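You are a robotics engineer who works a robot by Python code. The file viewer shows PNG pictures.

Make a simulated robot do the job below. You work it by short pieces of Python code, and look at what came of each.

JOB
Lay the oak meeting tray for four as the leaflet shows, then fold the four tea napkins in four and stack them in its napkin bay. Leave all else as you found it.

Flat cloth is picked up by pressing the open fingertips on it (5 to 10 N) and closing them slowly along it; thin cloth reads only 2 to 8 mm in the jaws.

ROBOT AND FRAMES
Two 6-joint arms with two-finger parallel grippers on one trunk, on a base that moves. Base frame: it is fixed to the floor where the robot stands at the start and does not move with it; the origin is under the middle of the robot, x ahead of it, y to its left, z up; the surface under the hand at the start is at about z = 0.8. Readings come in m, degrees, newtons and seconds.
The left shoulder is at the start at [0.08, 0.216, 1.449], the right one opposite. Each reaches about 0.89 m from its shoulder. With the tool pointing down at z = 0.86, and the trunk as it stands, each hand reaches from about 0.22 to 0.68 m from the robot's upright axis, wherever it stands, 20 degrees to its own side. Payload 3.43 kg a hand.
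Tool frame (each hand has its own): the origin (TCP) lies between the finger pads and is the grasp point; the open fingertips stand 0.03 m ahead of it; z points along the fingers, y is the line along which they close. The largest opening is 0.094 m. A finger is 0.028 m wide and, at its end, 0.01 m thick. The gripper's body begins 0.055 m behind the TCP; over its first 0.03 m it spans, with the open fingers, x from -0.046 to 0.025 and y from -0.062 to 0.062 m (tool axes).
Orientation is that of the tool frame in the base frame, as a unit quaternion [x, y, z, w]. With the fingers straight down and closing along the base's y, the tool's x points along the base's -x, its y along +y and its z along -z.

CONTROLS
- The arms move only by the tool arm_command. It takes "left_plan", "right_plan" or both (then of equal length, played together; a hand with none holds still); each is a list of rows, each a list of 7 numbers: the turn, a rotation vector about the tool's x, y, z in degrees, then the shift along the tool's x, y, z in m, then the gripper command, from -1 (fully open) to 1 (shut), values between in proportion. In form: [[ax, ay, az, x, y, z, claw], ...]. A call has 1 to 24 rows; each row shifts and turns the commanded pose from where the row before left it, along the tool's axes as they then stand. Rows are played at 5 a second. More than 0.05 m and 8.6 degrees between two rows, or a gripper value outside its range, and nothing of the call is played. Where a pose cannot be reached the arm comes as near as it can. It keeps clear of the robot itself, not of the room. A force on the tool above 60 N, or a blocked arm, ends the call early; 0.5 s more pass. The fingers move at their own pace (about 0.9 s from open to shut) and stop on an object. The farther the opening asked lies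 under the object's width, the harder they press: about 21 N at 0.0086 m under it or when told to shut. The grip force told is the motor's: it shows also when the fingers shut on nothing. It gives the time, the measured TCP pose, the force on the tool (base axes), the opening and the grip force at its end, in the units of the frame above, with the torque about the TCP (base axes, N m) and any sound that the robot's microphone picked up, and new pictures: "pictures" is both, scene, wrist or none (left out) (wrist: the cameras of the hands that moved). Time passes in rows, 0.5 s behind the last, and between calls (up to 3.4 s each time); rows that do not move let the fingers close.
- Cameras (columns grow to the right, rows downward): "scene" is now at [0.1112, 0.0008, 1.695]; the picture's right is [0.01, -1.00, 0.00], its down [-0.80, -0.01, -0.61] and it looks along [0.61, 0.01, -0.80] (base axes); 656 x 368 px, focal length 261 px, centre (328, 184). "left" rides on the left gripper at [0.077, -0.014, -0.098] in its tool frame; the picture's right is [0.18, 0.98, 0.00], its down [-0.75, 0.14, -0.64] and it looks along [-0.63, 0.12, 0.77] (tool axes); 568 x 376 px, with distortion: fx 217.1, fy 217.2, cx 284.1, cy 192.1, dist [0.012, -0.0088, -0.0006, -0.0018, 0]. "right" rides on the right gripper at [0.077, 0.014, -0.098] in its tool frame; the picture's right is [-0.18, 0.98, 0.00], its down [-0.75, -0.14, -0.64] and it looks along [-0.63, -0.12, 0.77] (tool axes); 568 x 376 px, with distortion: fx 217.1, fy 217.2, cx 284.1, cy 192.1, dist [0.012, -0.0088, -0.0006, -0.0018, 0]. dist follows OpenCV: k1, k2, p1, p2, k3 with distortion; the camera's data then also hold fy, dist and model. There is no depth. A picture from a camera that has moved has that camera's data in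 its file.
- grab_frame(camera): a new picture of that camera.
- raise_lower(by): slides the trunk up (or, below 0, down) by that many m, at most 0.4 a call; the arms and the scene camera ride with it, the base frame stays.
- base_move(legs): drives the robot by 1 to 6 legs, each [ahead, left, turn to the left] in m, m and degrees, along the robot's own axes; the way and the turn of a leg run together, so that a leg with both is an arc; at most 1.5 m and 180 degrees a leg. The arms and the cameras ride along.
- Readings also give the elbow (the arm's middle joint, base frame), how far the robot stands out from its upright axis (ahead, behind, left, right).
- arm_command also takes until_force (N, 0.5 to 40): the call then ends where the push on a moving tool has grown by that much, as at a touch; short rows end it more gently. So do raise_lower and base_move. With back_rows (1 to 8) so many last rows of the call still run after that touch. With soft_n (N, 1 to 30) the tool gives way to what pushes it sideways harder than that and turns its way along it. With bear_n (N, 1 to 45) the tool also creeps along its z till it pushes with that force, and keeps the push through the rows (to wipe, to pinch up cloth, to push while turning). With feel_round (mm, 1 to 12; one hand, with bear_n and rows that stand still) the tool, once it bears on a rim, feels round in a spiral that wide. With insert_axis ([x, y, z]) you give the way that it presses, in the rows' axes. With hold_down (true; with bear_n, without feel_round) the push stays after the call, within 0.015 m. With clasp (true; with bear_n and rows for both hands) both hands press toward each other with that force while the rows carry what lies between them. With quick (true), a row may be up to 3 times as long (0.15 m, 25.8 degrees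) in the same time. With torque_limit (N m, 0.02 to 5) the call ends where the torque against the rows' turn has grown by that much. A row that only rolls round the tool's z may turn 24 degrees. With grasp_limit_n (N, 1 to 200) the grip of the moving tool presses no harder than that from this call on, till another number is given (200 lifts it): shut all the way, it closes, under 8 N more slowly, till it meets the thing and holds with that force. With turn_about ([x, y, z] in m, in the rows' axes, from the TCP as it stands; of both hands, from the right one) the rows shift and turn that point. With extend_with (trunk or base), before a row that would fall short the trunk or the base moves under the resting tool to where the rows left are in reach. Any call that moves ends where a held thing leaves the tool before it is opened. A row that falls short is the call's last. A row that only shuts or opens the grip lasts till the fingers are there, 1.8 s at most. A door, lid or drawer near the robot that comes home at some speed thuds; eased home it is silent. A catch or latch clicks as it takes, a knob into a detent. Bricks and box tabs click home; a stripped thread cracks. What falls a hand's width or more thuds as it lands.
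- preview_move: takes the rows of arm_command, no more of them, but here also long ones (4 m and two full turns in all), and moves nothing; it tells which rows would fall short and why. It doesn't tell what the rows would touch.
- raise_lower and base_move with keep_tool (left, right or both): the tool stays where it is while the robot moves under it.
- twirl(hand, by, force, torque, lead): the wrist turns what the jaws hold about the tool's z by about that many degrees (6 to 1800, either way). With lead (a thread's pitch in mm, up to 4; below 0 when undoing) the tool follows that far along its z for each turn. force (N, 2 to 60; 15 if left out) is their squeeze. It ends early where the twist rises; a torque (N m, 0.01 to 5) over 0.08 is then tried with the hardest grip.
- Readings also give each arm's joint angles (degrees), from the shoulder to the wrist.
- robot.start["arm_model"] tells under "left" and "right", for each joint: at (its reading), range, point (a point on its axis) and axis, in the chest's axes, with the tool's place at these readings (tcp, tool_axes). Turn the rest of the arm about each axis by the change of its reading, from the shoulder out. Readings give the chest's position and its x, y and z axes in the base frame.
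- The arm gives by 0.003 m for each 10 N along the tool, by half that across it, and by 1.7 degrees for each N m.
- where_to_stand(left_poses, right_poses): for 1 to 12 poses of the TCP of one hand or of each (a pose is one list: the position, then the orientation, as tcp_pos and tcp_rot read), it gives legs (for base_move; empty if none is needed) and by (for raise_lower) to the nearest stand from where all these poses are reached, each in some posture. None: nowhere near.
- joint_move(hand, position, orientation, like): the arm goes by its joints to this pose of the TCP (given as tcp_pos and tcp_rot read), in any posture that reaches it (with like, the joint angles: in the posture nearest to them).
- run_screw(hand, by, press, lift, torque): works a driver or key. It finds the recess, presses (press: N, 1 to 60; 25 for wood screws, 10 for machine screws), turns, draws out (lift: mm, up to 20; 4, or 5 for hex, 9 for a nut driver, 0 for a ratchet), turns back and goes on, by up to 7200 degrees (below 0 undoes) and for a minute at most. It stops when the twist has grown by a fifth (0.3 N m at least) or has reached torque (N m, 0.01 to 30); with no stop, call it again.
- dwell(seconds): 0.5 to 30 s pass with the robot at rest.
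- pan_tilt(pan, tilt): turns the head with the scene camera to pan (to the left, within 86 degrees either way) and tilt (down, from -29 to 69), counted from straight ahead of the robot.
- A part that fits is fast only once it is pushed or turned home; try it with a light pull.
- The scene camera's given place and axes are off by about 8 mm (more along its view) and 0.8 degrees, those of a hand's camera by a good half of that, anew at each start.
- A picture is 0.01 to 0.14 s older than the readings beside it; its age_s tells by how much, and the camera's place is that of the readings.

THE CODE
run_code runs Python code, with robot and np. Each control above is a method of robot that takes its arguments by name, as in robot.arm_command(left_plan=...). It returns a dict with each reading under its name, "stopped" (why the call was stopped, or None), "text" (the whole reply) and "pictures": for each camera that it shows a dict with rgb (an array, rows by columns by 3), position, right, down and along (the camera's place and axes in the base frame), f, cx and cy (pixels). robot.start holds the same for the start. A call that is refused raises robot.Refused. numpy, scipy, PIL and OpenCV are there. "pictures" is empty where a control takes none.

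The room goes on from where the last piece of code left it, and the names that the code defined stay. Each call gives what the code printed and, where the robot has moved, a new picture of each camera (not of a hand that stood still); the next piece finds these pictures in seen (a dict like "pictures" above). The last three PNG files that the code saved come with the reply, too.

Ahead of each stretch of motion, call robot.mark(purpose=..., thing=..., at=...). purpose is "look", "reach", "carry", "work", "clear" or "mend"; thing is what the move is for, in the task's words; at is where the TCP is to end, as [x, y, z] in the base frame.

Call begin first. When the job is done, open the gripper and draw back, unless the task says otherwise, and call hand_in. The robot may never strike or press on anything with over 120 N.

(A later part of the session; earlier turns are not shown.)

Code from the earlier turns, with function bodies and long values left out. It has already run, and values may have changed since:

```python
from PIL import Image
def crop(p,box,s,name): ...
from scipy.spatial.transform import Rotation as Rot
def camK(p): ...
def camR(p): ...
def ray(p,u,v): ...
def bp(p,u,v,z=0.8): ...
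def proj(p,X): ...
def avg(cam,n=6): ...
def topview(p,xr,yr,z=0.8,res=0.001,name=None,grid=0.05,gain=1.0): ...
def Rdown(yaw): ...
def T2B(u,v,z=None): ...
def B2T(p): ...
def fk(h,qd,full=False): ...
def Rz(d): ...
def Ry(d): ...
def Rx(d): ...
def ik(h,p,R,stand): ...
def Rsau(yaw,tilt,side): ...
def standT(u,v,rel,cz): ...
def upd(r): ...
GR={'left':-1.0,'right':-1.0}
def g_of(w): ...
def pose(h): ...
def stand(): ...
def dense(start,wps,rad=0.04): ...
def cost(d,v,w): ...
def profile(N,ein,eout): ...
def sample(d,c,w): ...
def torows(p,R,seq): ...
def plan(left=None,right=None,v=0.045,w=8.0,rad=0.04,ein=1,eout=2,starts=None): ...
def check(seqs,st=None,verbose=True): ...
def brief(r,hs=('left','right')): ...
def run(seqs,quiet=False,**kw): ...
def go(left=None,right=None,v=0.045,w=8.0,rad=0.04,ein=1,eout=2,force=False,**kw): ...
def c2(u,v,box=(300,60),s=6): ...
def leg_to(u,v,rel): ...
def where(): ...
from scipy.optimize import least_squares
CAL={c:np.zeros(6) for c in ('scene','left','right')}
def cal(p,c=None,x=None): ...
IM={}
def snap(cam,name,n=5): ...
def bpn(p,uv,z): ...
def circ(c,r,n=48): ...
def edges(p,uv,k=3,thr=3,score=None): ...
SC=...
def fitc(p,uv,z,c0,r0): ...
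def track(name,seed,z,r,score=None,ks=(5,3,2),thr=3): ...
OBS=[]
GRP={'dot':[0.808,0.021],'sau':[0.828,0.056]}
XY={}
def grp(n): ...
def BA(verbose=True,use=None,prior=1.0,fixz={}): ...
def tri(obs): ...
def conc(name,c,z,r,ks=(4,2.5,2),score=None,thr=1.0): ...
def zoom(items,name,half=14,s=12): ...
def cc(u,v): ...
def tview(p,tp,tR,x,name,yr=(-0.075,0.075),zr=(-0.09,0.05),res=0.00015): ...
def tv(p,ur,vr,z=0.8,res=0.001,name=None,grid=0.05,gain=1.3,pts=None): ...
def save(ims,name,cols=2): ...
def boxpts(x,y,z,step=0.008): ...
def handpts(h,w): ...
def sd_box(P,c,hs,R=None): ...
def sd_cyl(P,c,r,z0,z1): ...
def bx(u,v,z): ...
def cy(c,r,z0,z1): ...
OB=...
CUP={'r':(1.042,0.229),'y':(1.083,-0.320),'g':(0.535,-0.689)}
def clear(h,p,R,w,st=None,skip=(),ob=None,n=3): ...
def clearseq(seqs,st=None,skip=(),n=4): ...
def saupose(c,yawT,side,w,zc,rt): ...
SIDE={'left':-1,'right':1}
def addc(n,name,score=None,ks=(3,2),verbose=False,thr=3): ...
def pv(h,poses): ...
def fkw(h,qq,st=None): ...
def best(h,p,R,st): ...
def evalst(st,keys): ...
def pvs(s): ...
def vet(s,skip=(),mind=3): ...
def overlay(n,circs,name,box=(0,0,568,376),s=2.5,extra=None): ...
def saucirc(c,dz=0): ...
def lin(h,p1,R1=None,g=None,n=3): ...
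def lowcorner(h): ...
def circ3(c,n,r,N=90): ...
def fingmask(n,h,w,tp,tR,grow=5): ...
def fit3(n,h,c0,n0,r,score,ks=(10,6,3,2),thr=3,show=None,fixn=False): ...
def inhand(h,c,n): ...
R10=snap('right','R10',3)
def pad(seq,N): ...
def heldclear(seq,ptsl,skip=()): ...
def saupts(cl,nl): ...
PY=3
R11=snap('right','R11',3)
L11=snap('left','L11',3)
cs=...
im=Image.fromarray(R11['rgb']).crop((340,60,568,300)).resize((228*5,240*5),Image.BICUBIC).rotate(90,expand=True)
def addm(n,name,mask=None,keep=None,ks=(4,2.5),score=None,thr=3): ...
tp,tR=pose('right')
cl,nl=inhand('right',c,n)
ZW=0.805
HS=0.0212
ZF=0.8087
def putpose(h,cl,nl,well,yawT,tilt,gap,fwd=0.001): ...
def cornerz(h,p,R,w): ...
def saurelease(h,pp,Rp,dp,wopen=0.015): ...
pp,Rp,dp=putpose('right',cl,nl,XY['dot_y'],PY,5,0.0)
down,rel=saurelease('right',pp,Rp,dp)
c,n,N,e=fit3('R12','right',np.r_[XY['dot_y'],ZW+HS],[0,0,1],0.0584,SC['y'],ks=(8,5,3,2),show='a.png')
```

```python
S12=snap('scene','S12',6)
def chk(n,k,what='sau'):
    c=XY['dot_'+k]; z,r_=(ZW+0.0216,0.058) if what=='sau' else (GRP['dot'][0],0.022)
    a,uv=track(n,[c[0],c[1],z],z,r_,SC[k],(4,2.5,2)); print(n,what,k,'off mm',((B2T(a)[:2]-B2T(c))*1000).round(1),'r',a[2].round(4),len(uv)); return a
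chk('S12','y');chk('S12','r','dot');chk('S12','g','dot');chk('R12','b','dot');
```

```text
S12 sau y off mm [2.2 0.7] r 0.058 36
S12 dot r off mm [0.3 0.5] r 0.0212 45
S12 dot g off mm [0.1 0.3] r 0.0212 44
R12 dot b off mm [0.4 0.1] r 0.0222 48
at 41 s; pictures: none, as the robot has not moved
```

```python
GRP['cup']=[0.868,0.029]
NS={k:(lambda m,k=k:-SC[k](m)) for k in SC}
for k in 'gyr': XY['cup_'+k]=T2B(*CUP[k])
lst=[('S2','g'),('S4','g'),('S5','g'),('S6','g'),('R5','g'),('R4','g'),('S2','y'),('S4','y'),('S5','y'),('S6','y'),('L6','y'),('S2','r'),('S4','r'),('S5','r'),('S6','r'),('L4','r')]
n0=len(OBS)
for n,k in lst: addm(n,'cup_'+k,score=NS[k],ks=(3,2,1.5) if n[0]!='R' else (12,6,2),thr=1.5)
BA(True)
tiles=[]
for n,k in lst:
    p=cal(IM[n]); X=np.r_[XY['cup_'+k],GRP['cup'][0]]; u,v=proj(p,X)[0]; hw=20 if n[0]!='R' else 80
    tiles.append(overlay(n,[circ(X,GRP['cup'][1],24)],None,(int(u)-hw,int(v)-hw,int(u)+hw,int(v)+hw),160/hw))
save(tiles,'a.png',4)
```

```text
S2 cup_g [ 0.5  0.8 -2.9] 63
S4 cup_g [ 4.8 -3.7 -1.9] 80
S5 cup_g [ 4.2 -3.3 -1.3] 89
S6 cup_g [ 0.4  2.6 -3.3] 65
R5 cup_g [11.9 -3.2 -1.1] 42
R4 cup_g [10.3 -4.1 -0.9] 50
S2 cup_y [-5.7  2.5 -6.2] 88
S4 cup_y [-2.3 -1.6 -5.5] 74
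S5 cup_y [-2.8 -2.5 -4.6] 94
S6 cup_y [-5.5  2.3 -4.9] 86
L6 cup_y [-15.1   3.2  -4. ] 88
S2 cup_r [-8.7  3.7 -5.5] 78
S4 cup_r [-3.6  0.8 -4.7] 92
S5 cup_r [-5.  -0.1 -4.5] 89
S6 cup_r [-7.2  4.4 -3.3] 87
L4 cup_r [-3.5 -3.5 -4.8] 89
cost 313.2 edge bias [-0.39 -0.62 -0.42]
scene [ 2.9 -0.5  4.6] [-0.47 -0.06 -0.16] sd [0.6 0.6 0.4]
left [0.4 1.7 0.4] [ 0.39 -0.41 -0.32] sd [0.3 0.3 0.4]
right [1.6 3.  7. ] [-0.12  0.09  0.42] sd [0.4 0.3 0.4]
cup [0.8574 0.0278] sd [0.0005 0.0001]
dot [0.8036 0.0226] sd [0.0006 0.0001]
sau [0.8205 0.0588] sd [0.0004 0.0001]
cup_g [ 0.5409 -0.6984] sd [0.0003 0.0003]
cup_r [1.048  0.2388] sd [0.0004 0.0005]
cup_y [ 1.0913 -0.3205] sd [0.0006 0.0003]
dot_b [ 0.5395 -0.3554] sd [0.0003 0.0003]
dot_g [ 0.5392 -0.2148] sd [0.0002 0.0002]
dot_r [ 0.6794 -0.2147] sd [0.0003 0.0002]
dot_y [ 0.6801 -0.3549] sd [0.0003 0.0003]
sau_b [ 0.8867 -0.1801] sd [0.0003 0.0002]
sau_g [1.0798 0.1037] sd [0.0004 0.0004]
sau_r [ 1.0929 -0.1317] sd [0.0004 0.0003]
sau_y [ 0.5672 -0.8164] sd [0.0003 0.0002]
at 41 s; pictures: a.png
```

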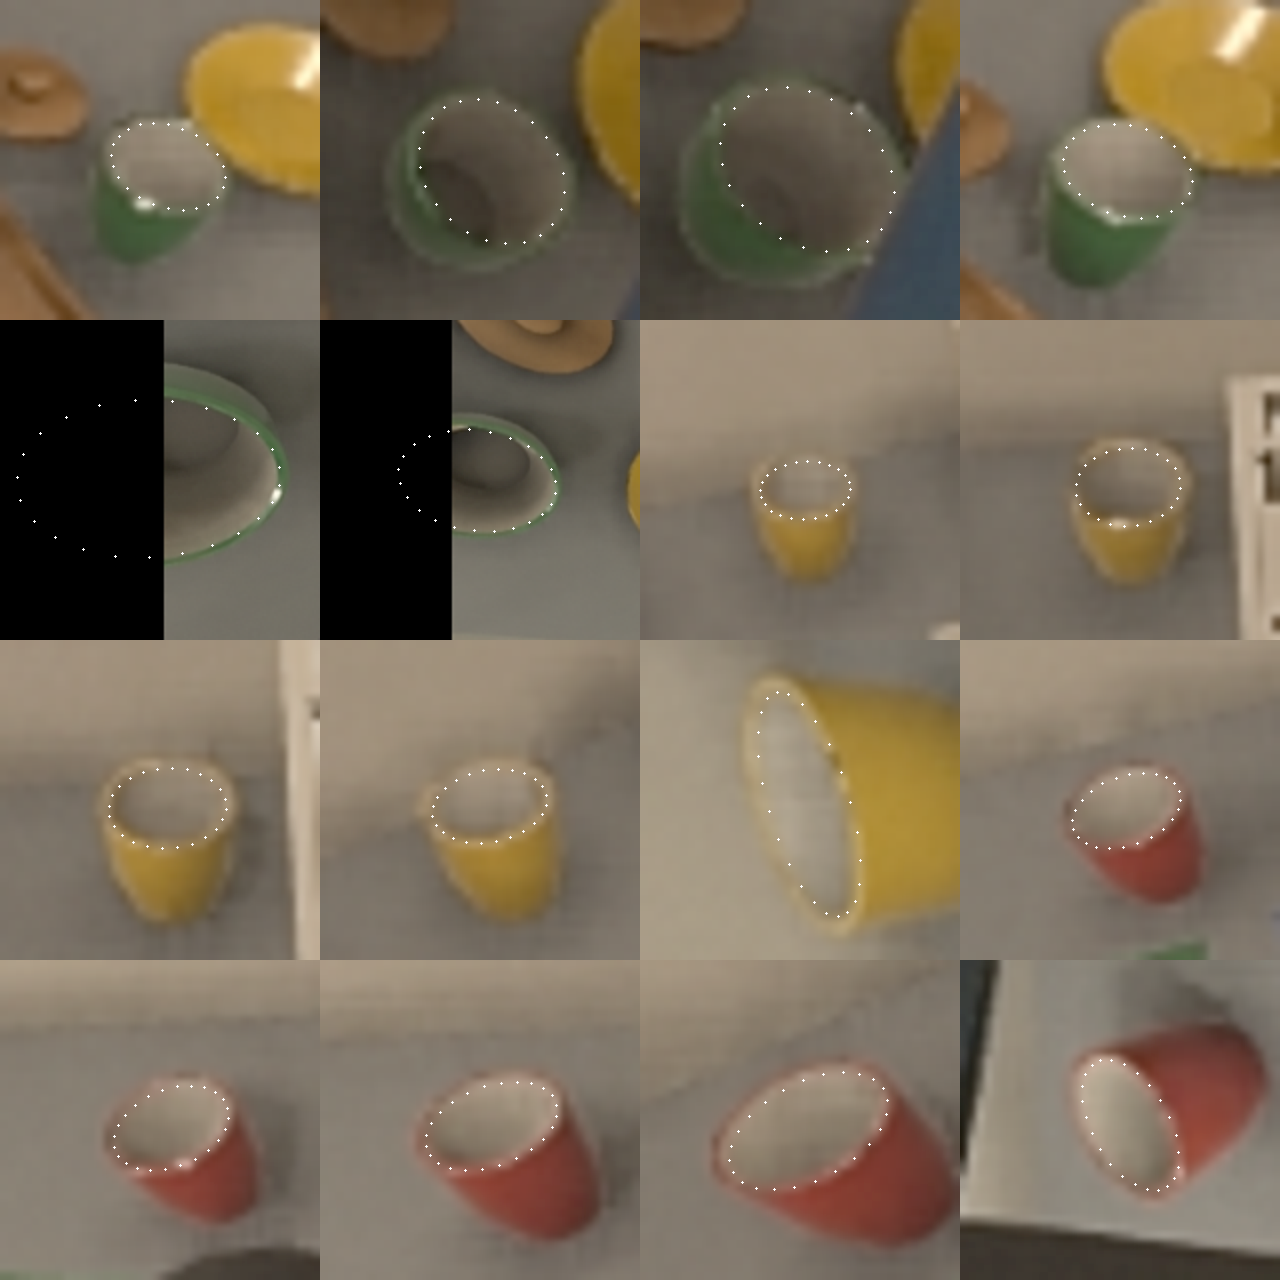

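```python
CUPXY={k:XY['cup_'+k].copy() for k in 'gyr'}; CUPOBS=OBS[n0:]; del OBS[n0:]; BA(False); print(CAL)
for k in 'gyr': OB['cup_'+k]=cy(B2T(CUPXY[k]),0.032,0.8,0.86)
SAU={'y':XY['dot_y']+T2B(0.0024,0.0003)}
OB['sau_y']=cy(B2T(SAU['y']),0.058,0.815,0.827)
def Rcup(yawT,tilt,flip=0):
    return Rz(21.5+yawT)@Ry(-tilt)@np.diag([-1.,1,-1])@Rz(180*flip)
for ya in (-90,-75,-60,-45,-30):
  for t in (15,25):
    R=Rcup(ya,t); pa=np.r_[CUPXY['g'],0.858]-0.012*R[:,2]; pb=np.r_[XY['dot_g'],0.868]-0.012*R[:,2]
    print(ya,t,[round(best('right',p,R,stand())[1]) for p in (pa,pa-0.06*R[:,2],pb,pb+[0,0,0.08])],clear('right',pa,R,0.085,skip=('cup_g',),n=1))
clb,nlb=np.array([0,-0.0262,0.0615]),np.array([0,-0.867,-0.498])
for ya in (-90,-80,-70,-60):
    pp,Rp,dp=putpose('left',clb,nlb,XY['dot_b'],ya,5,0.0,0.0); b=best('left',pp,Rp,stand()); print(ya,b[0].round(),round(b[1]),clear('left',pp,Rp,0.015,skip=(('fing','tfloor'),('fing','table'))))
```

```text
{'scene': array([ 0.00256527, -0.00138417,  0.00385807, -0.00777161, -0.00110308,
       -0.00276924]), 'left': array([-0.00021645,  0.0026402 , -0.00042883,  0.00647778, -0.00701367,
       -0.00514682]), 'right': array([ 0.00231233,  0.00327421,  0.00640505, -0.00149405,  0.00174791,
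        0.00727691])}
-90 15 [16, 22, -2, -14] [(9, 'fing', 'lid')]
-90 25 [28, 25, -1, -12] [(8, 'fing', 'lid')]
-75 15 [22, 23, 1, -11] [(12, 'fing', 'lid')]
-75 25 [35, 27, 4, -8] [(11, 'fing', 'lid')]
-60 15 [25, 23, 4, -9] [(14, 'fing', 'lid')]
-60 25 [39, 28, 8, -4] [(16, 'fing', 'lid')]
-45 15 [26, 23, 6, -7] [(18, 'fing', 'lid')]
-45 25 [40, 28, 11, 0] [(20, 'fing', 'lid')]
-30 15 [25, 23, 8, -5] [(21, 'fing', 'tright')]
-30 25 [38, 28, 14, 3] [(23, 'fing', 'tright')]
-90 [-15.  -6.   0. 107.  36. -58.  45.] 27 [(26, 'body', 'tfloor'), (35, 'body', 'table'), (49, 'body', 'tleft')]
-80 [-22.  -9.   0. 110.  22. -50.  63.] 24 [(26, 'body', 'tfloor'), (35, 'body', 'table'), (36, 'body', 'tnear')]
-70 [-29. -10.   0. 111.   4. -46.  86.] 23 [(15, 'body', 'tnear'), (26, 'body', 'tfloor'), (35, 'body', 'table')]
-60 [-37. -10.   0. 111. -16. -48. 110.] 21 [(4, 'body', 'tnear'), (24, 'fing', 'tnear'), (26, 'body', 'tfloor')]
at 41 s; pictures: none, as the robot has not moved
```

```python
from scipy.spatial import cKDTree
def armcloud(h,p,R,g,st=None):
    st=st or stand(); F,Bd=handpts(h,0.047*(1-g)); P=np.vstack([F[::4],Bd[::2]])@R.T+p; W=p-0.205*R[:,2]; b=best(h,p,R,st)
    A=np.vstack([np.linspace(p-0.13*R[:,2],W,4),np.linspace(W,b[2] if b[2] is not None else W,12)]); return P,A
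def apart(s):
    sl=s.get('left') ; sr=s.get('right'); N=len(sl or sr)
    sl=sl or [pose('left')+(GR['left'],)]*N; sr=sr or [pose('right')+(GR['right'],)]*N; o=[]
    for a,b in zip(sl,sr):
        (P1,A1_),(P2,A2_)=armcloud('left',*a),armcloud('right',*b); t=cKDTree(P2); ta=cKDTree(A2_)
        o.append(min(t.query(P1)[0].min(),t.query(A1_)[0].min()-0.05,ta.query(P1)[0].min()-0.05,ta.query(A1_)[0].min()-0.1))
    print(' hands apart mm',round(min(o)*1000),'at',int(np.argmin(o)))
PB=-80
pp,Rp,dp=putpose('left',clb,nlb,XY['dot_b'],PB,5,0.0,0.0)
Rg=Rcup(-40,30); pg=np.r_[CUPXY['g'],0.858]-0.075*Rg[:,2]
pl,Rl=pose('left'); pr,Rr=pose('right')
s=plan(left=[(pl+[0,0,0.07],None),(pp+[0,0,0.075],Rp),(pp+[0,0,0.016],Rp)],right=[(pr+T2B(-0.02,-0.02,0.07),None),(pg+[0,0,0.02],Rg,g_of(0.088)),(pg,Rg)],v=0.036,w=7,rad=0.045,ein=2,eout=3)
vet(s,skip=('sau_b',)); heldclear(s['left'],saupts(clb,nlb),skip=('sau_b',)); apart(s)
```

```text
left rows 16 min margin 24.2 at 15 end q [-22.  -9.   0. 113.  21. -53.  64.] max dq 6.0 elbow z min 0.935
right rows 16 min margin 25.1 at 10 end q [ 11.  32.   0.  81.   4. -83.  -8.] max dq 6.0 elbow z min 0.939
 clear left [(24, 'fing', 'table', 0), (24, 'fing', 'tfloor', 15), (42, 'body', 'tfloor', 15), (42, 'body', 'tnear', 15)]
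 clear right [(22, 'fing', 'sau_y', 0), (22, 'fing', 'tfloor', 0), (31, 'fing', 'table', 0), (33, 'body', 'tdiv', 0)]
 preview left every row is in reach
 preview right every row is in reach
 held [(11, 'table', 0), (13, 'tfloor', 15), (21, 'tdiv', 15), (30, 'tnear', 15)]
 hands apart mm 176 at 13
at 41 s; pictures: scene
```

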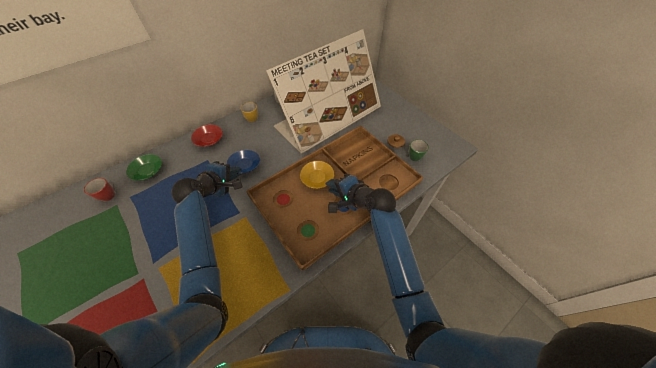

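```python
robot.mark(purpose="carry",thing="blue saucer",at=list(pp))
r=run(s)
tp,tR=pose('left'); L13=snap('left','L13',3); R13=snap('right','R13',4)
c,n,N,e=fit3('L13','left',tp+tR@clb,tR@nlb,0.0584,SC['b'],ks=(8,5,3,2)); print(N,e); clb,nlb=inhand('left',c,n)
cs=[circ3(c,n,0.0584)]
for k in 'gb': cs+=[circ(np.r_[XY['dot_'+k],ZW],0.0222,48),circ(np.r_[XY['dot_'+k],ZF],0.0336,72)]
cs+=[circ(np.r_[SAU['y'],ZW+0.0216],0.0584,72)]
overlay('L13',cs,'a.png',(100,0,568,320),3.2);
```

```text
left T [ 0.8027 -0.1544  0.9081] F [-0.4, -1.7, -0.4] w 0.0 gf 15.8 q [16.0, 8.7, 0.0, 103.9, 30.7, -69.8, 53.7]
right T [ 0.5645 -0.4092  0.9223] F [-1.0, -0.3, 0.7] w 0.0275 gf 0.1 q [-5.0, 6.6, 0.0, 109.8, 27.7, -73.0, 52.3]
t 41.9 stopped: stopped in row 5 (left hand): the held thing left the tool; the commanded pose is now the measured one chest z 1.2989 ["left joints allow a turn about the tool's z of: [220.0, -110.0]", "right joints allow a turn about the tool's z of: [120.0, -220.0]", 'stopped in row 5 (left hand): the held thing left the tool; the commanded pose is now the measured one']
code14:23: RuntimeWarning: invalid value encountered in divide
  t=np.roll(uv,-1,0)-np.roll(uv,1,0); nn=np.c_[t[:,1],-t[:,0]]; nn/=np.linalg.norm(nn,axis=1)[:,None]
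Traceback (most recent call last):
  File "code44", line 5, in <module>
    c,n,N,e=fit3('L13','left',tp+tR@clb,tR@nlb,0.0584,SC['b'],ks=(8,5,3,2)); print(N,e); clb,nlb=inhand('left',c,n)
            ~~~~^^^^^^^^^^^^^^^^^^^^^^^^^^^^^^^^^^^^^^^^^^^^^^^^^^^^^^^^^^^
  File "code33", line 17, in fit3
    uv=edges(p,proj(p,circ3(x[:3],np.r_[x[3:],1],r,120)),k,thr,score); uv=uv[m[uv[:,1].round().astype(int),uv[:,0].round().astype(int)]==0]
                                                                               ~~^^^^^
IndexError: too many indices for array: array is 1-dimensional, but 2 were indexed
at 42 s; pictures: scene, right, left
```

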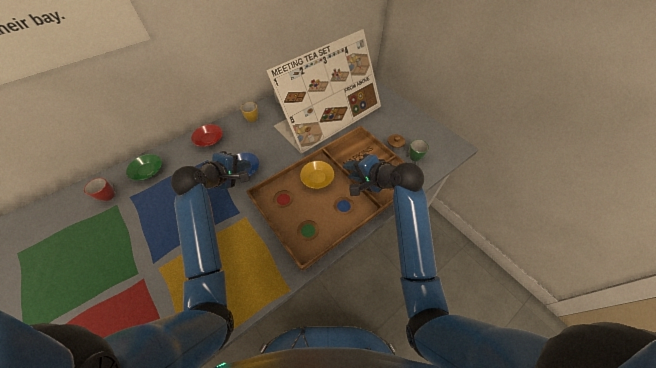

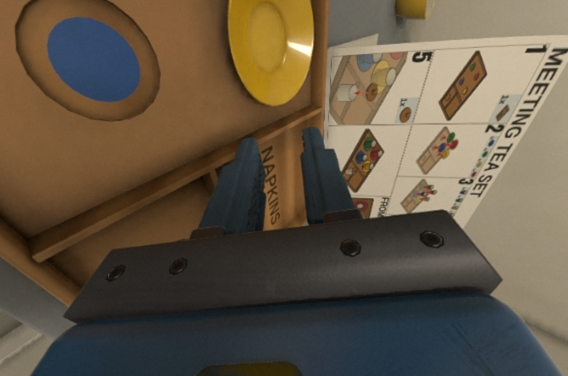

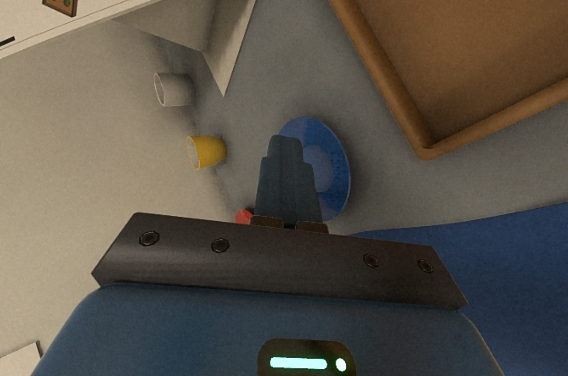

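```python
print(r['text'])
S13=snap('scene','S13',4)
for n in ('S6','S12'):
    p=cal(IM[n]); uv=edges(p,proj(p,circ(np.r_[XY['sau_b'],0.823],0.058,96)),4,3,SC['b']); uv=uv[uv[:,0]>244]
    a,e=fitc(p,uv,0.8216,XY['sau_b'],0.058); print(n,B2T(a).round(4),len(uv))
cb,nb,N,e=fit3('L13','left',bp(cal(L13),311,168,0.8216),[0,0,1],0.0584,SC['b'],ks=(10,6,3,2),show='a.png'); print(N,e,B2T(cb).round(4),nb.round(3),'was',B2T(XY['sau_b']))
crop(L11,(230,100,340,200),10,'b.png'); crop(R10,(230,100,340,200),10,'c.png')
```

```text
time_s: 41.9
left_tcp_pos: [0.8034, 0.1505, 0.9081]
left_tcp_rot: [-0.401, 0.804, -0.395, 0.194]
left_force: [-0.4, -1.7, -0.4]
left_moment: [0.24, -0.01, 0.34]
left_gripper_width: 0.0
left_finger_force: 15.8
left_joint angles: [16.0, 8.7, 0.0, 103.9, 30.7, -69.8, 53.7]
left_elbow: [0.367, 0.2481, 0.946]
right_tcp_pos: [0.6752, -0.1738, 0.9223]
right_tcp_rot: [0.456, 0.779, 0.35, 0.252]
right_force: [-1.0, -0.3, 0.7]
right_moment: [-0.2, -0.11, 0.04]
right_gripper_width: 0.0275
right_finger_force: 0.1
right_joint angles: [-5.0, 6.6, 0.0, 109.8, 27.7, -73.0, 52.3]
right_elbow: [0.234, -0.181, 0.943]
left joints allow a turn about the tool's z of: [220.0, -110.0]
right joints allow a turn about the tool's z of: [120.0, -220.0]
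trunk travel left (down, up): [-0.631, 0.209]
robot x, y, heading: [0.1432, 0.0585, -16.0]
stands out: [0.65, 0.39, 0.38, 0.34]
chest position: [0.1395, 0.0631, 1.2989]
chest axes: [[0.9614, -0.2752, -0.0003], [0.2752, 0.9614, -0.0004], [0.0004, 0.0003, 1.0]]
head pan, tilt: [0.1, 56.1]
stopped in row 5 (left hand): the held thing left the tool; the commanded pose is now the measured one
S6 [ 0.8865 -0.1788  0.0578] 46
S12 [ 0.888  -0.1871  0.0519] 45
57 0.13 [ 0.8785 -0.1721  0.8212] [-0.008 -0.019  1.   ] was [ 0.8864299  -0.17978488]
at 42 s; pictures: a.png, b.png, c.png
```

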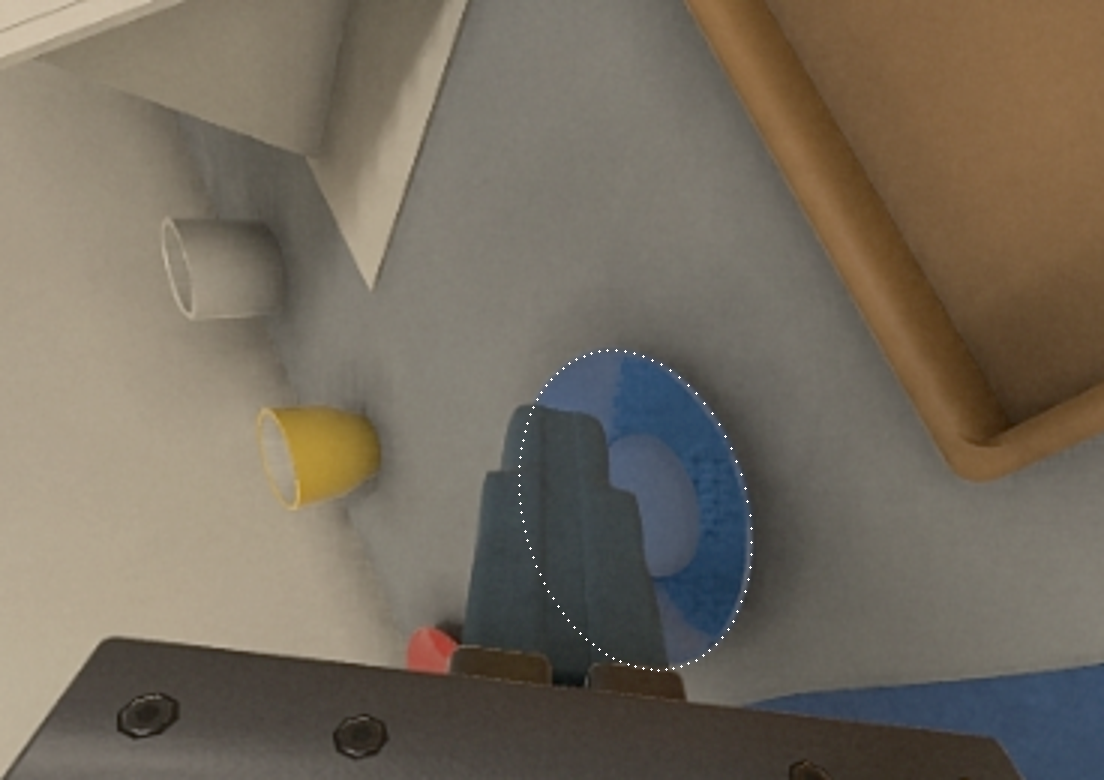

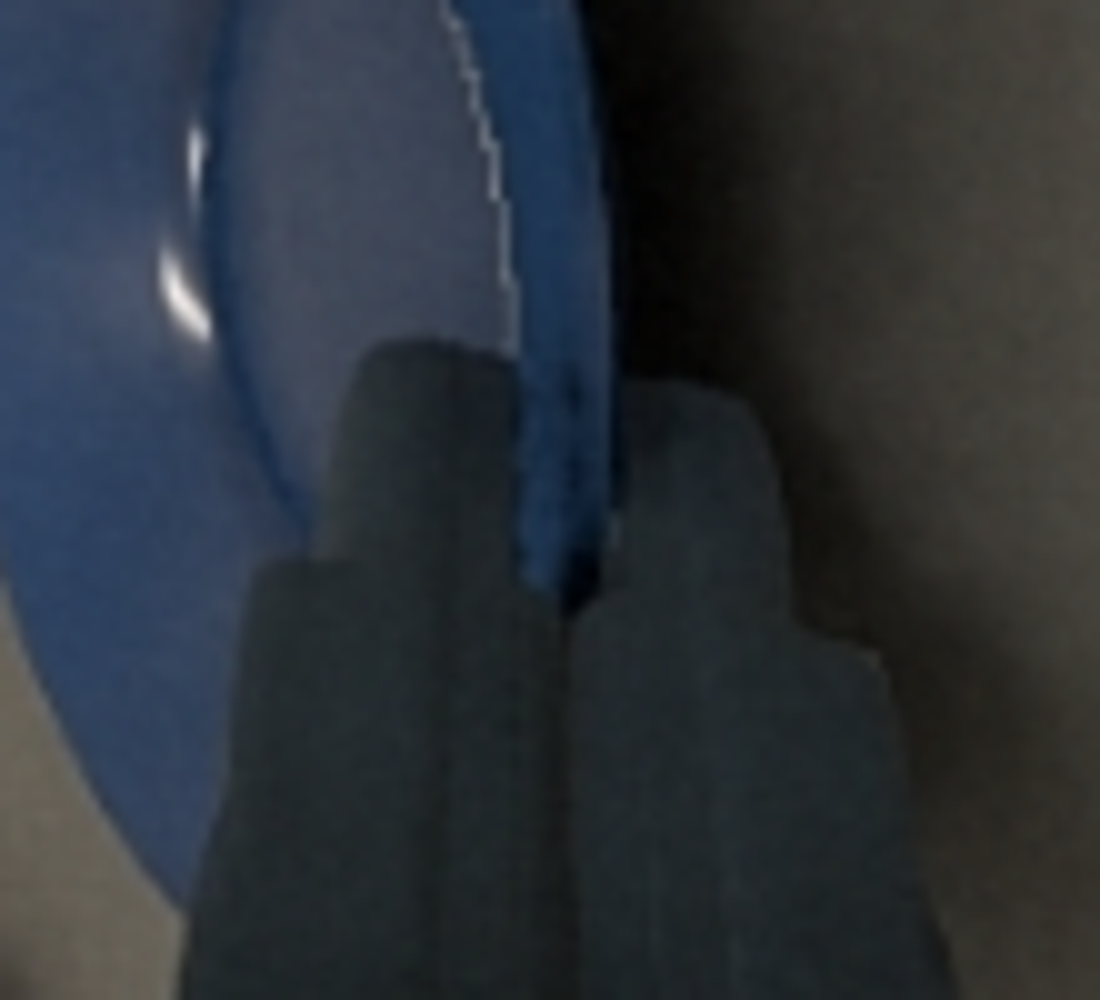

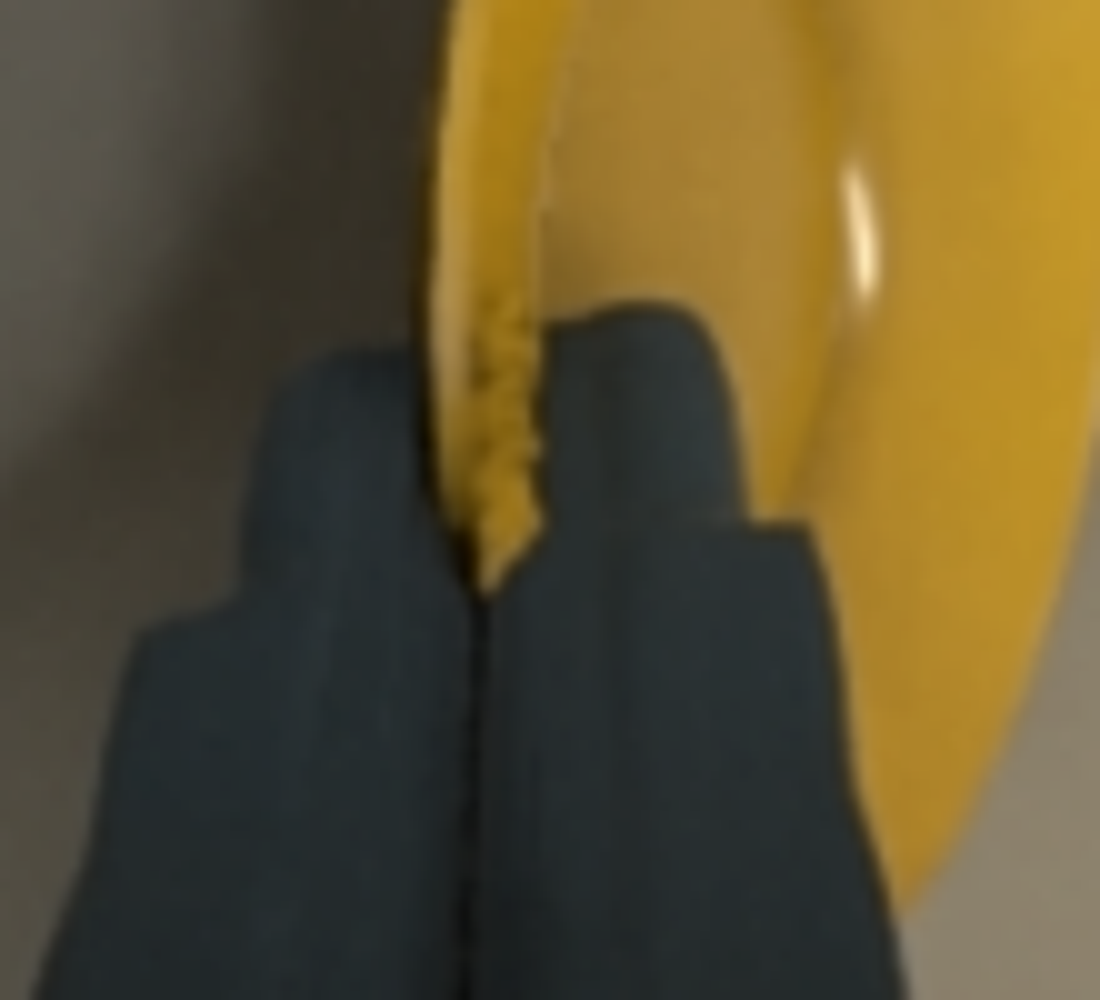

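```python
p=cal(L13); m=fingmask('L13','left',0.0,*pose('left'))
uv=edges(p,proj(p,circ3(cb,nb,0.0584,120)),2,3,SC['b']); uv=uv[m[uv[:,1].round().astype(int),uv[:,0].round().astype(int)]==0]
a,e=fitc(p,uv,0.8216,cb,0.0584); print(B2T(a)); CB=a[:2]; OB['sau_b']=cy(B2T(CB),0.058,0.8,0.821)
def saureach(h,c,ya,via=(),w=0.022):
    sd=SIDE[h]; pa,R,d=saupose(c,ya,sd,w,0.812,0.072); pm=saupose(c,ya,sd,w,0.8008,0.062)[0]; p1=saupose(c,ya,sd,w,0.8008,0.0455)[0]
    wp=list(via)+[(pa-0.03*R[:,2]+[0,0,0.01],R,g_of(w)),(pa,R)]
    slow=[((pa+pm)/2+[0,0,-0.001],R,g_of(w))]+[(pm+(p1-pm)*t,R,g_of(w)) for t in (0,0.3,0.6,0.85,1,1)]
    return wp,slow,d
wp,slow,dL=saureach('left',CB,-55)
s=plan(left=wp,right=[(pg+[0,0,0.02],Rg,g_of(0.088)),(pg,Rg)],v=0.04,w=8,eout=1)
s['left']=s['left']+slow+[(slow[-1][0],slow[-1][1],g_of(0.0035))]; s['right']=pad(s['right'],len(s['left']))
check(s); clearseq(s); apart(s)
robot.mark(purpose="mend",thing="blue saucer",at=list(slow[-1][0]))
r=run(s)
L14=snap('left','L14',3)
cb,nb,N,e=fit3('L14','left',np.r_[CB+dL[:2]*0.003,0.824],np.r_[dL[:2]*0.05,1],0.0584,SC['b'],show='b.png'); print(N,e); inhand('left',cb,nb)
```

```text
[ 0.87688132 -0.1721028   0.05764768]
left rows 18 min margin 24.0 at 6 end q [ 21.  10.   0.  89.  35. -59.  44.] max dq 3.0 elbow z min 0.942
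right rows 18 min margin 25.1 at 5 end q [ 11.  32.   0.  82.   4. -83.  -8.] max dq 7.0 elbow z min 0.946
 clear left [(-9, 'fing', 'sau_b', 14), (1, 'fing', 'table', 11), (33, 'body', 'table', 11), (44, 'fing', 'tfar', 4)]
 clear right [(32, 'fing', 'tdiv', 0), (38, 'fing', 'cup_g', 9), (39, 'fing', 'tdiv2', 0), (53, 'fing', 'tfloor', 0)]
 hands apart mm 255 at 0
left T [ 0.8406 -0.1216  0.836 ] F [0.9, 0.1, -1.2] w 0.0065 gf 7.3 q [21.1, 9.8, 0.0, 89.1, 35.5, -59.0, 43.8]
right T [ 0.5109 -0.6745  0.9226] F [-0.4, -1.2, 0.1] w 0.0882 gf 0.1 q [11.3, 31.6, 0.0, 81.6, 4.6, -83.8, -8.0]
t 46.7 stopped: None chest z 1.2989 ["left joints allow a turn about the tool's z of: [210.0, -120.0]", "right joints allow a turn about the tool's z of: [180.0, -160.0]"]
80 0.15
centre T [ 0.88   -0.1753  0.8224] tilt 2.8 in tool [-0.0017 -0.0298  0.061 ] [ 0.021 -0.819 -0.574] rim in tool [-0.0025  0.0035  0.0135]
at 47 s; pictures: scene, right, left, b.png
```

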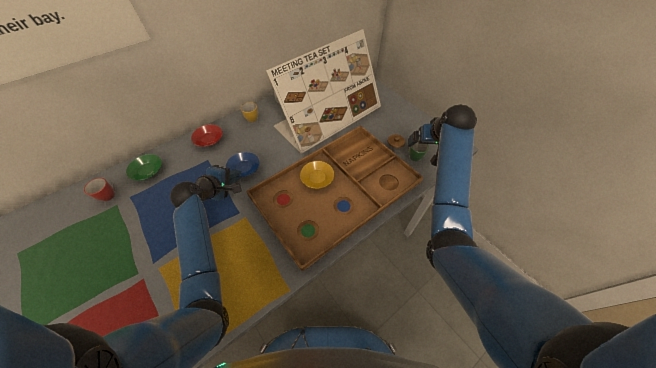

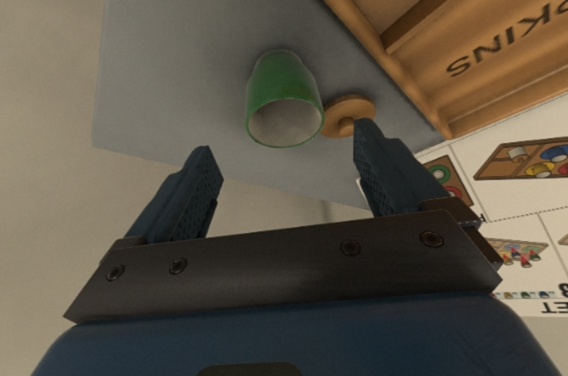

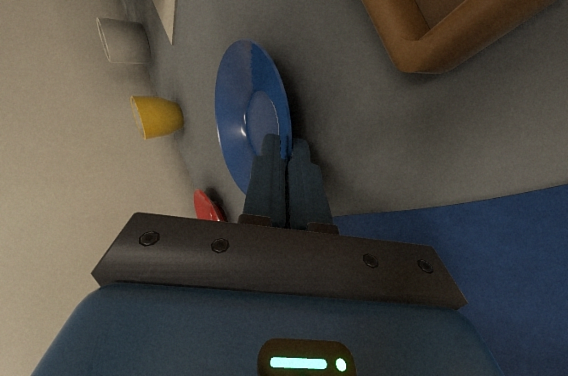

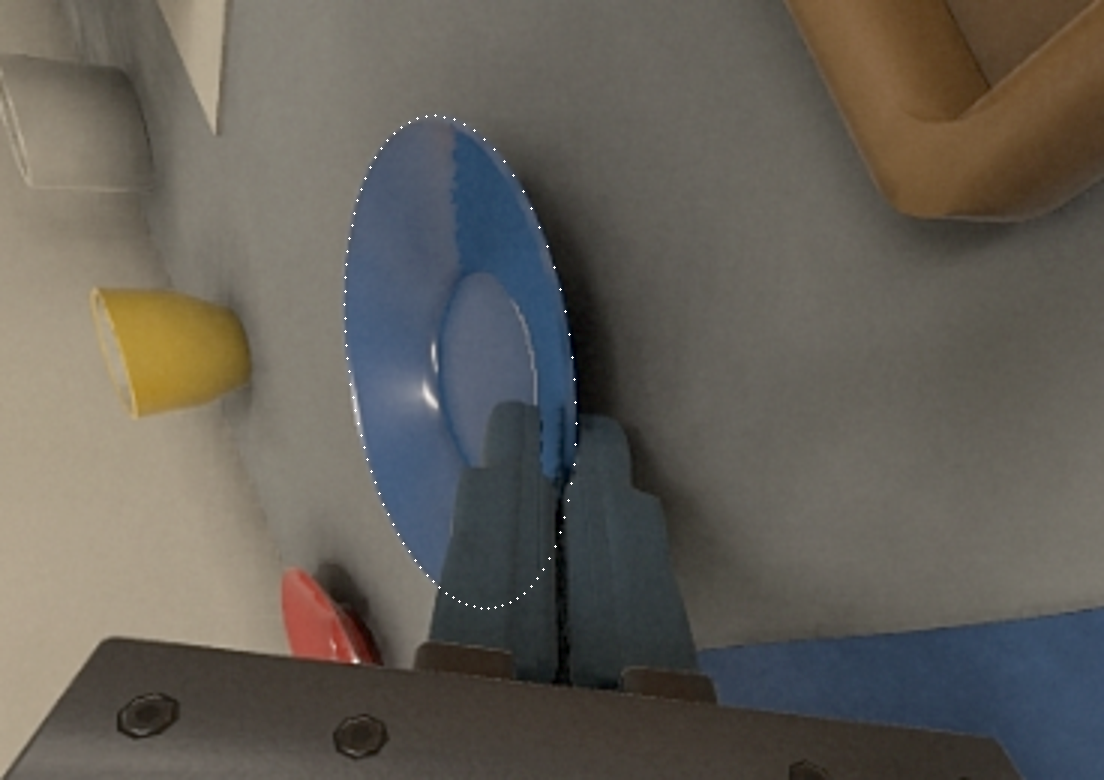

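```python
p0,R1=pose('left')
robot.mark(purpose="carry",thing="blue saucer",at=list(pp))
r=run({'left':[(p0+[0,0,z],R1,GR['left']) for z in (0.003,0.008,0.015,0.022,0.027)]})
L15=snap('left','L15',3)
c,n,N,e=fit3('L15','left',cb+[0,0,0.02],np.r_[dL[:2]*0.15,1],0.0584,SC['b'],ks=(14,10,6,3,2),show='a.png'); print(N,e); clb,nlb=inhand('left',c,n)
```

```text
left T [ 0.8413 -0.1217  0.8627] F [1.4, -0.8, -3.9] w 0.0055 gf 4.8 q [21.0, 10.4, 0.0, 93.4, 33.7, -63.2, 47.2]
t 47.9 stopped: None chest z 1.2989 ["left joints allow a turn about the tool's z of: [220.0, -120.0]"]
78 0.2
centre T [ 0.8798 -0.1744  0.8452] tilt 8.0 in tool [-0.0015 -0.0261  0.0622] [ 0.015 -0.867 -0.497] rim in tool [-0.002   0.0027  0.0119]
at 48 s; pictures: scene, left, a.png
```

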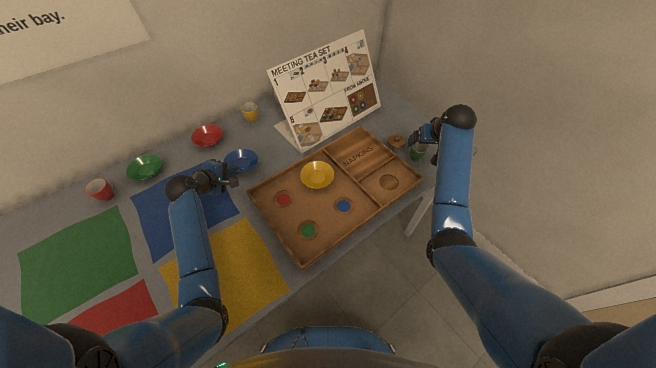

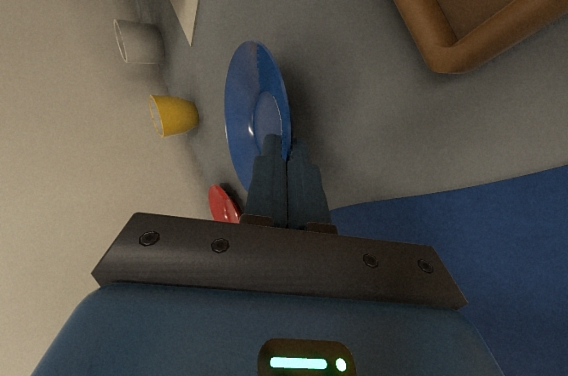

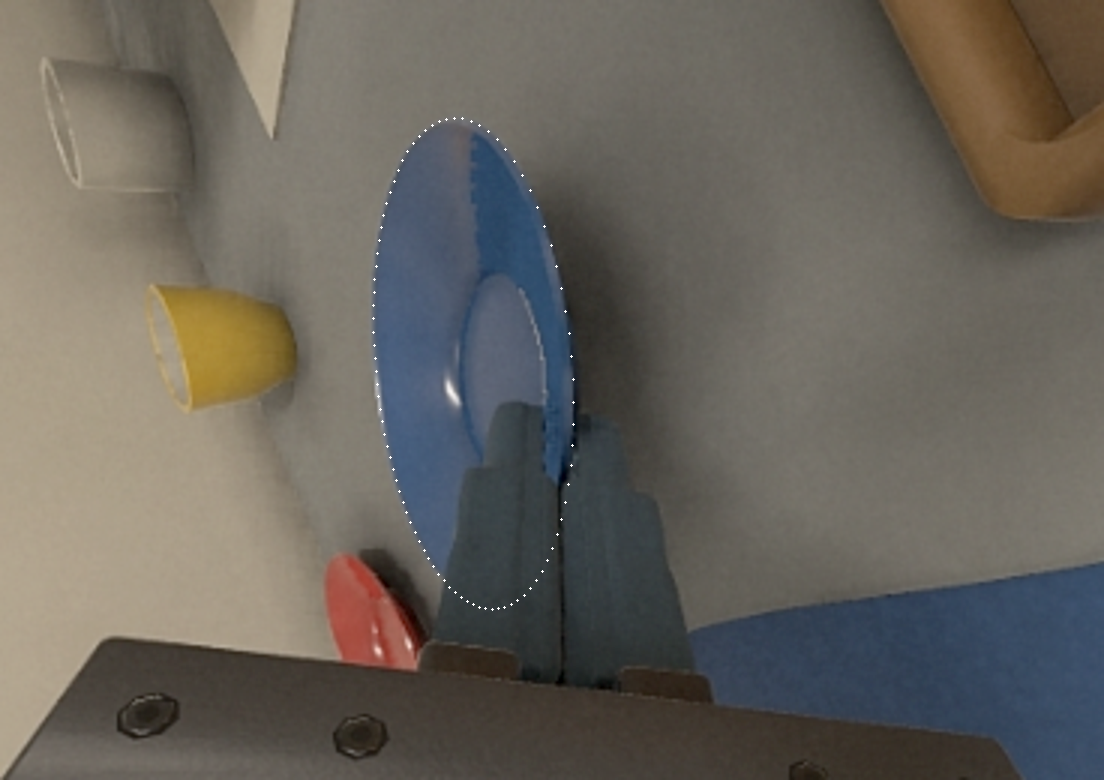

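```python
def sau_hover(h,k,cl,nl,ya,tilt=5,via=(),up=0.045,v=0.032,dry=False):
    pp,Rp,dp=putpose(h,cl,nl,XY['dot_'+k],ya,tilt,0.0,0.0); p0=pose(h)[0]
    s=plan(**{h:[(p0+[0,0,up],None)]+list(via)+[(pp+[0,0,0.07],Rp),(pp+[0,0,0.016],Rp)]},v=v,w=5,rad=0.04,ein=2,eout=3)
    ok=vet(s,skip=('sau_'+k,)); heldclear(s[h],saupts(cl,nl),skip=('sau_'+k,)); apart(s)
    if dry or not ok: return s
    robot.mark(purpose="carry",thing={'b':'blue','r':'red','g':'green'}[k]+" saucer",at=list(pp))
    r=run(s); return s
def sau_look(h,k,cl,nl,name):
    tp,tR=pose(h); snap(h,name,3)
    c,n,N,e=fit3(name,h,tp+tR@cl,tR@nl,0.0584,SC[k],ks=(8,5,3,2)); print(N,e); cl,nl=inhand(h,c,n)
    cs=[circ3(c,n,0.0584)]
    for j in 'rgby': cs+=[circ(np.r_[SAU[j],ZW+0.0216],0.0584,72)] if j in SAU else [circ(np.r_[XY['dot_'+j],ZW],0.0222,48),circ(np.r_[XY['dot_'+j],ZF],0.0336,72)]
    overlay(name,cs,'a.png',(100,0,568,320),3.2); return cl,nl
s=sau_hover('left','b',clb,nlb,PB)
clb,nlb=sau_look('left','b',clb,nlb,'L16')
```

```text
left rows 17 min margin 24.0 at 16 end q [-22.  -9.   0. 113.  22. -53.  65.] max dq 5.0 elbow z min 0.935
 clear left [(23, 'fing', 'tfloor', 16), (32, 'fing', 'table', 16), (40, 'body', 'tnear', 16), (42, 'body', 'tfloor', 16)]
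 preview left every row is in reach
 held [(13, 'tfloor', 16), (21, 'tdiv', 16), (22, 'table', 16), (30, 'tnear', 16)]
 hands apart mm 181 at 14
left T [ 0.5272 -0.2935  0.859 ] F [0.7, -2.1, -0.3] w 0.0055 gf 5.1 q [-22.1, -8.7, 0.0, 112.8, 21.2, -52.7, 65.6]
t 51.8 stopped: None chest z 1.2989 ["left joints allow a turn about the tool's z of: [230.0, -100.0]"]
78 0.23
centre T [ 0.5404 -0.3589  0.8444] tilt 5.1 in tool [-0.0014 -0.0262  0.063 ] [ 0.019 -0.867 -0.498] rim in tool [-0.002   0.0026  0.0127]
at 52 s; pictures: scene, left, a.png
```

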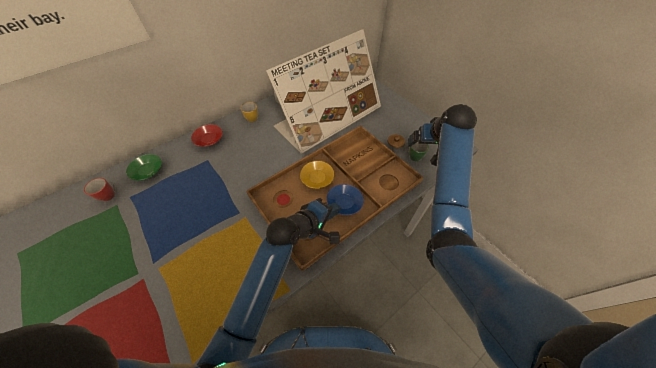

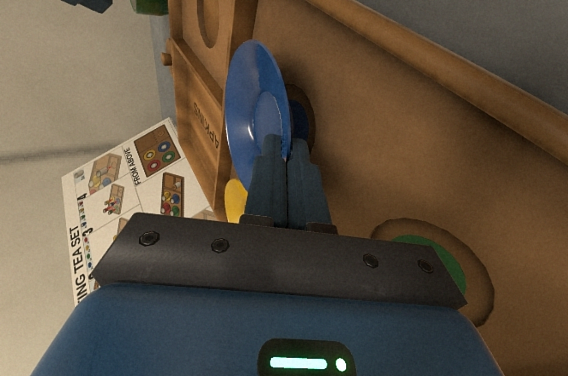

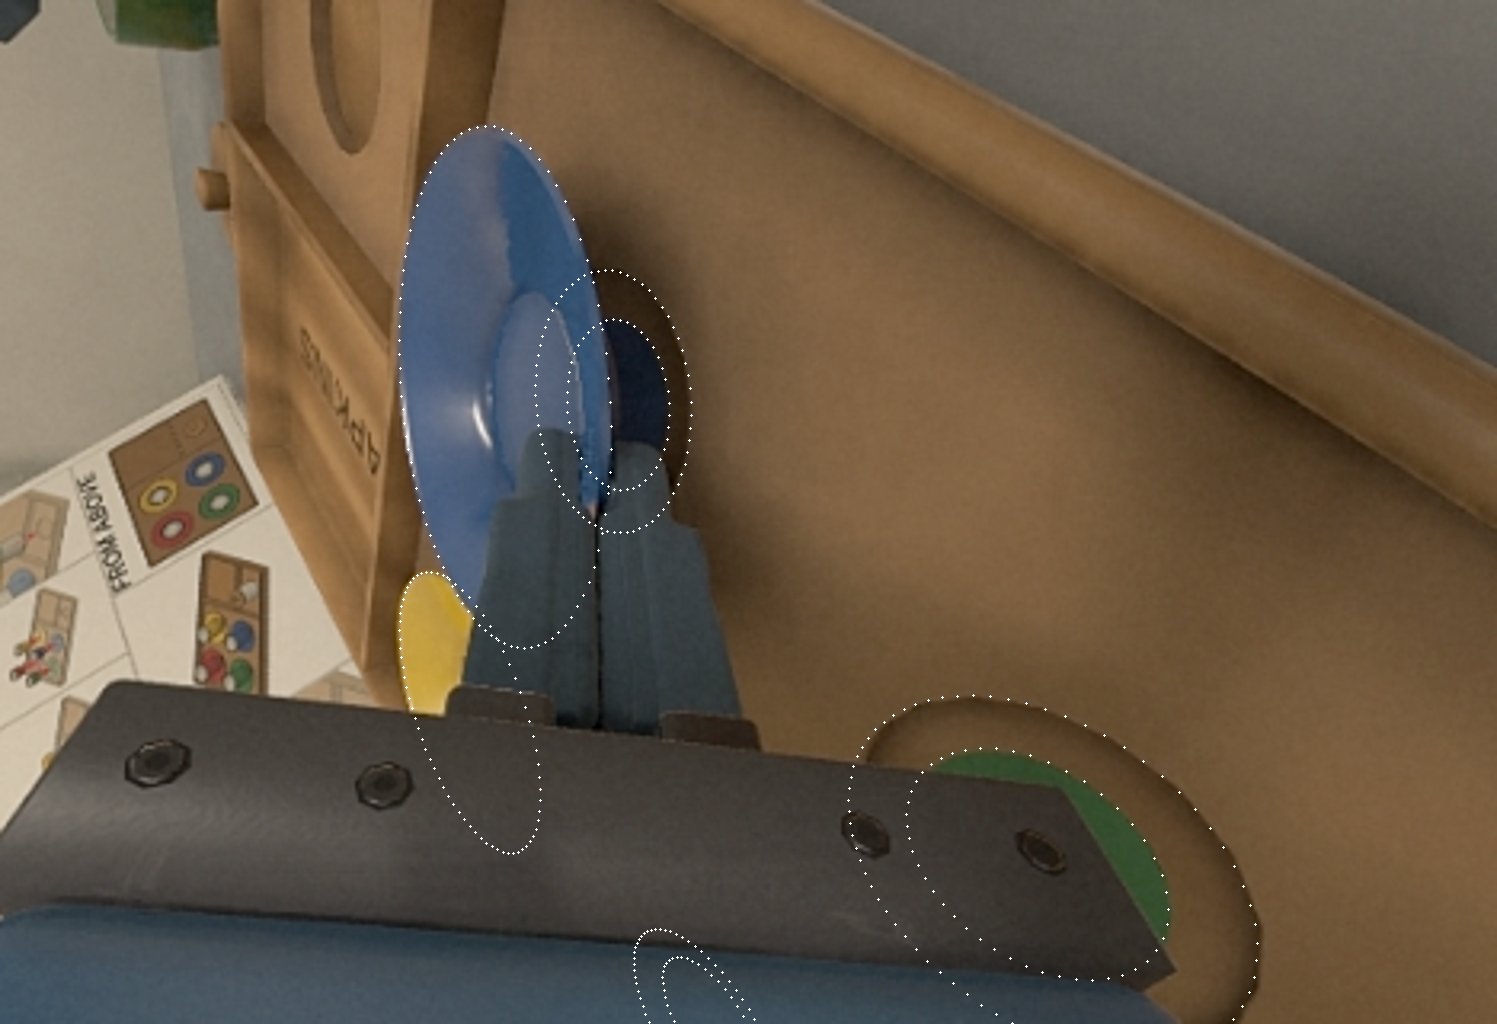

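```python
def sau_put(h,k,cl,nl,ya,name,tilt=5,wopen=0.015,comp=0.0005,fwd=0.0):
    pp,Rp,dp=putpose(h,cl,nl,XY['dot_'+k],ya,tilt,0.0,fwd); p0=pose(h)[0]
    down=[(p0+(pp-p0)*t,Rp,GR[h]) for t in (0.3,0.6,0.82,0.95,1.0)]
    p2=pp+dp*comp; p2[2]+=(ZF+0.0007)-cornerz(h,p2,Rp,wopen); go_=g_of(wopen)
    print('corner held',round(cornerz(h,pp,Rp,0.0055),4),'dz on opening',round(p2[2]-pp[2],4),clear(h,p2,Rp,wopen))
    rel=[(pp,Rp,go_),(p2,Rp,go_)]+[(p2-dp*t,Rp,go_) for t in (0.002,0.005,0.009,0.014)]+[(p2-dp*0.021+[0,0,0.003],Rp,go_),(p2-dp*0.03+[0,0,0.012],Rp,go_)]
    clearseq({h:down+rel},skip=('sau_'+k,))
    nm={'b':'blue','r':'red','g':'green'}[k]+" saucer"
    robot.mark(purpose="carry",thing=nm,at=list(pp)); r=run({h:down})
    if r['stopped']: return
    robot.mark(purpose="clear",thing=nm,at=list(rel[-1][0])); r=run({h:rel})
    sau_check(h,k,name)
def sau_check(h,k,name):
    snap(h,name,3)
    c,n,N,e=fit3(name,h,np.r_[XY['dot_'+k],ZW+HS],[0,0,1],0.0584,SC[k],ks=(8,5,3,2),show='a.png'); print(N,e,'off well mm',((B2T(c)[:2]-B2T(XY['dot_'+k]))*1000).round(1),c[2].round(4),n.round(3))
    SAU[k]=c[:2]; OB['sau_'+k]=cy(B2T(SAU[k]),0.058,0.815,0.827)
sau_put('left','b',clb,nlb,PB,'L17')
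```

```text
corner held 0.8155 dz on opening -0.0022 [(0, 'fing', 'tfloor'), (9, 'fing', 'table'), (24, 'body', 'tfloor')]
 clear left [(0, 'fing', 'tfloor', 6), (9, 'fing', 'table', 6), (24, 'body', 'tfloor', 6), (32, 'body', 'tnear', 10)]
left T [ 0.527  -0.2912  0.8437] F [1.5, -4.4, -1.9] w 0.0055 gf 5.3 q [-21.5, -9.3, 0.0, 110.4, 23.5, -50.3, 63.0]
t 52.8 stopped: None chest z 1.2989 ["left joints allow a turn about the tool's z of: [230.0, -110.0]"]
left T [ 0.5213 -0.2619  0.8522] F [1.4, -2.2, -1.4] w 0.0153 gf 0.1 q [-19.7, -13.5, 0.0, 115.9, 23.9, -52.3, 62.3]
t 54.9 stopped: None chest z 1.2989 ["left joints allow a turn about the tool's z of: [230.0, -110.0]"]
87 0.17 off well mm [ 1.1 -3.2] 0.8257 [-0.011  0.006  1.   ]
at 55 s; pictures: scene, left, a.png
```

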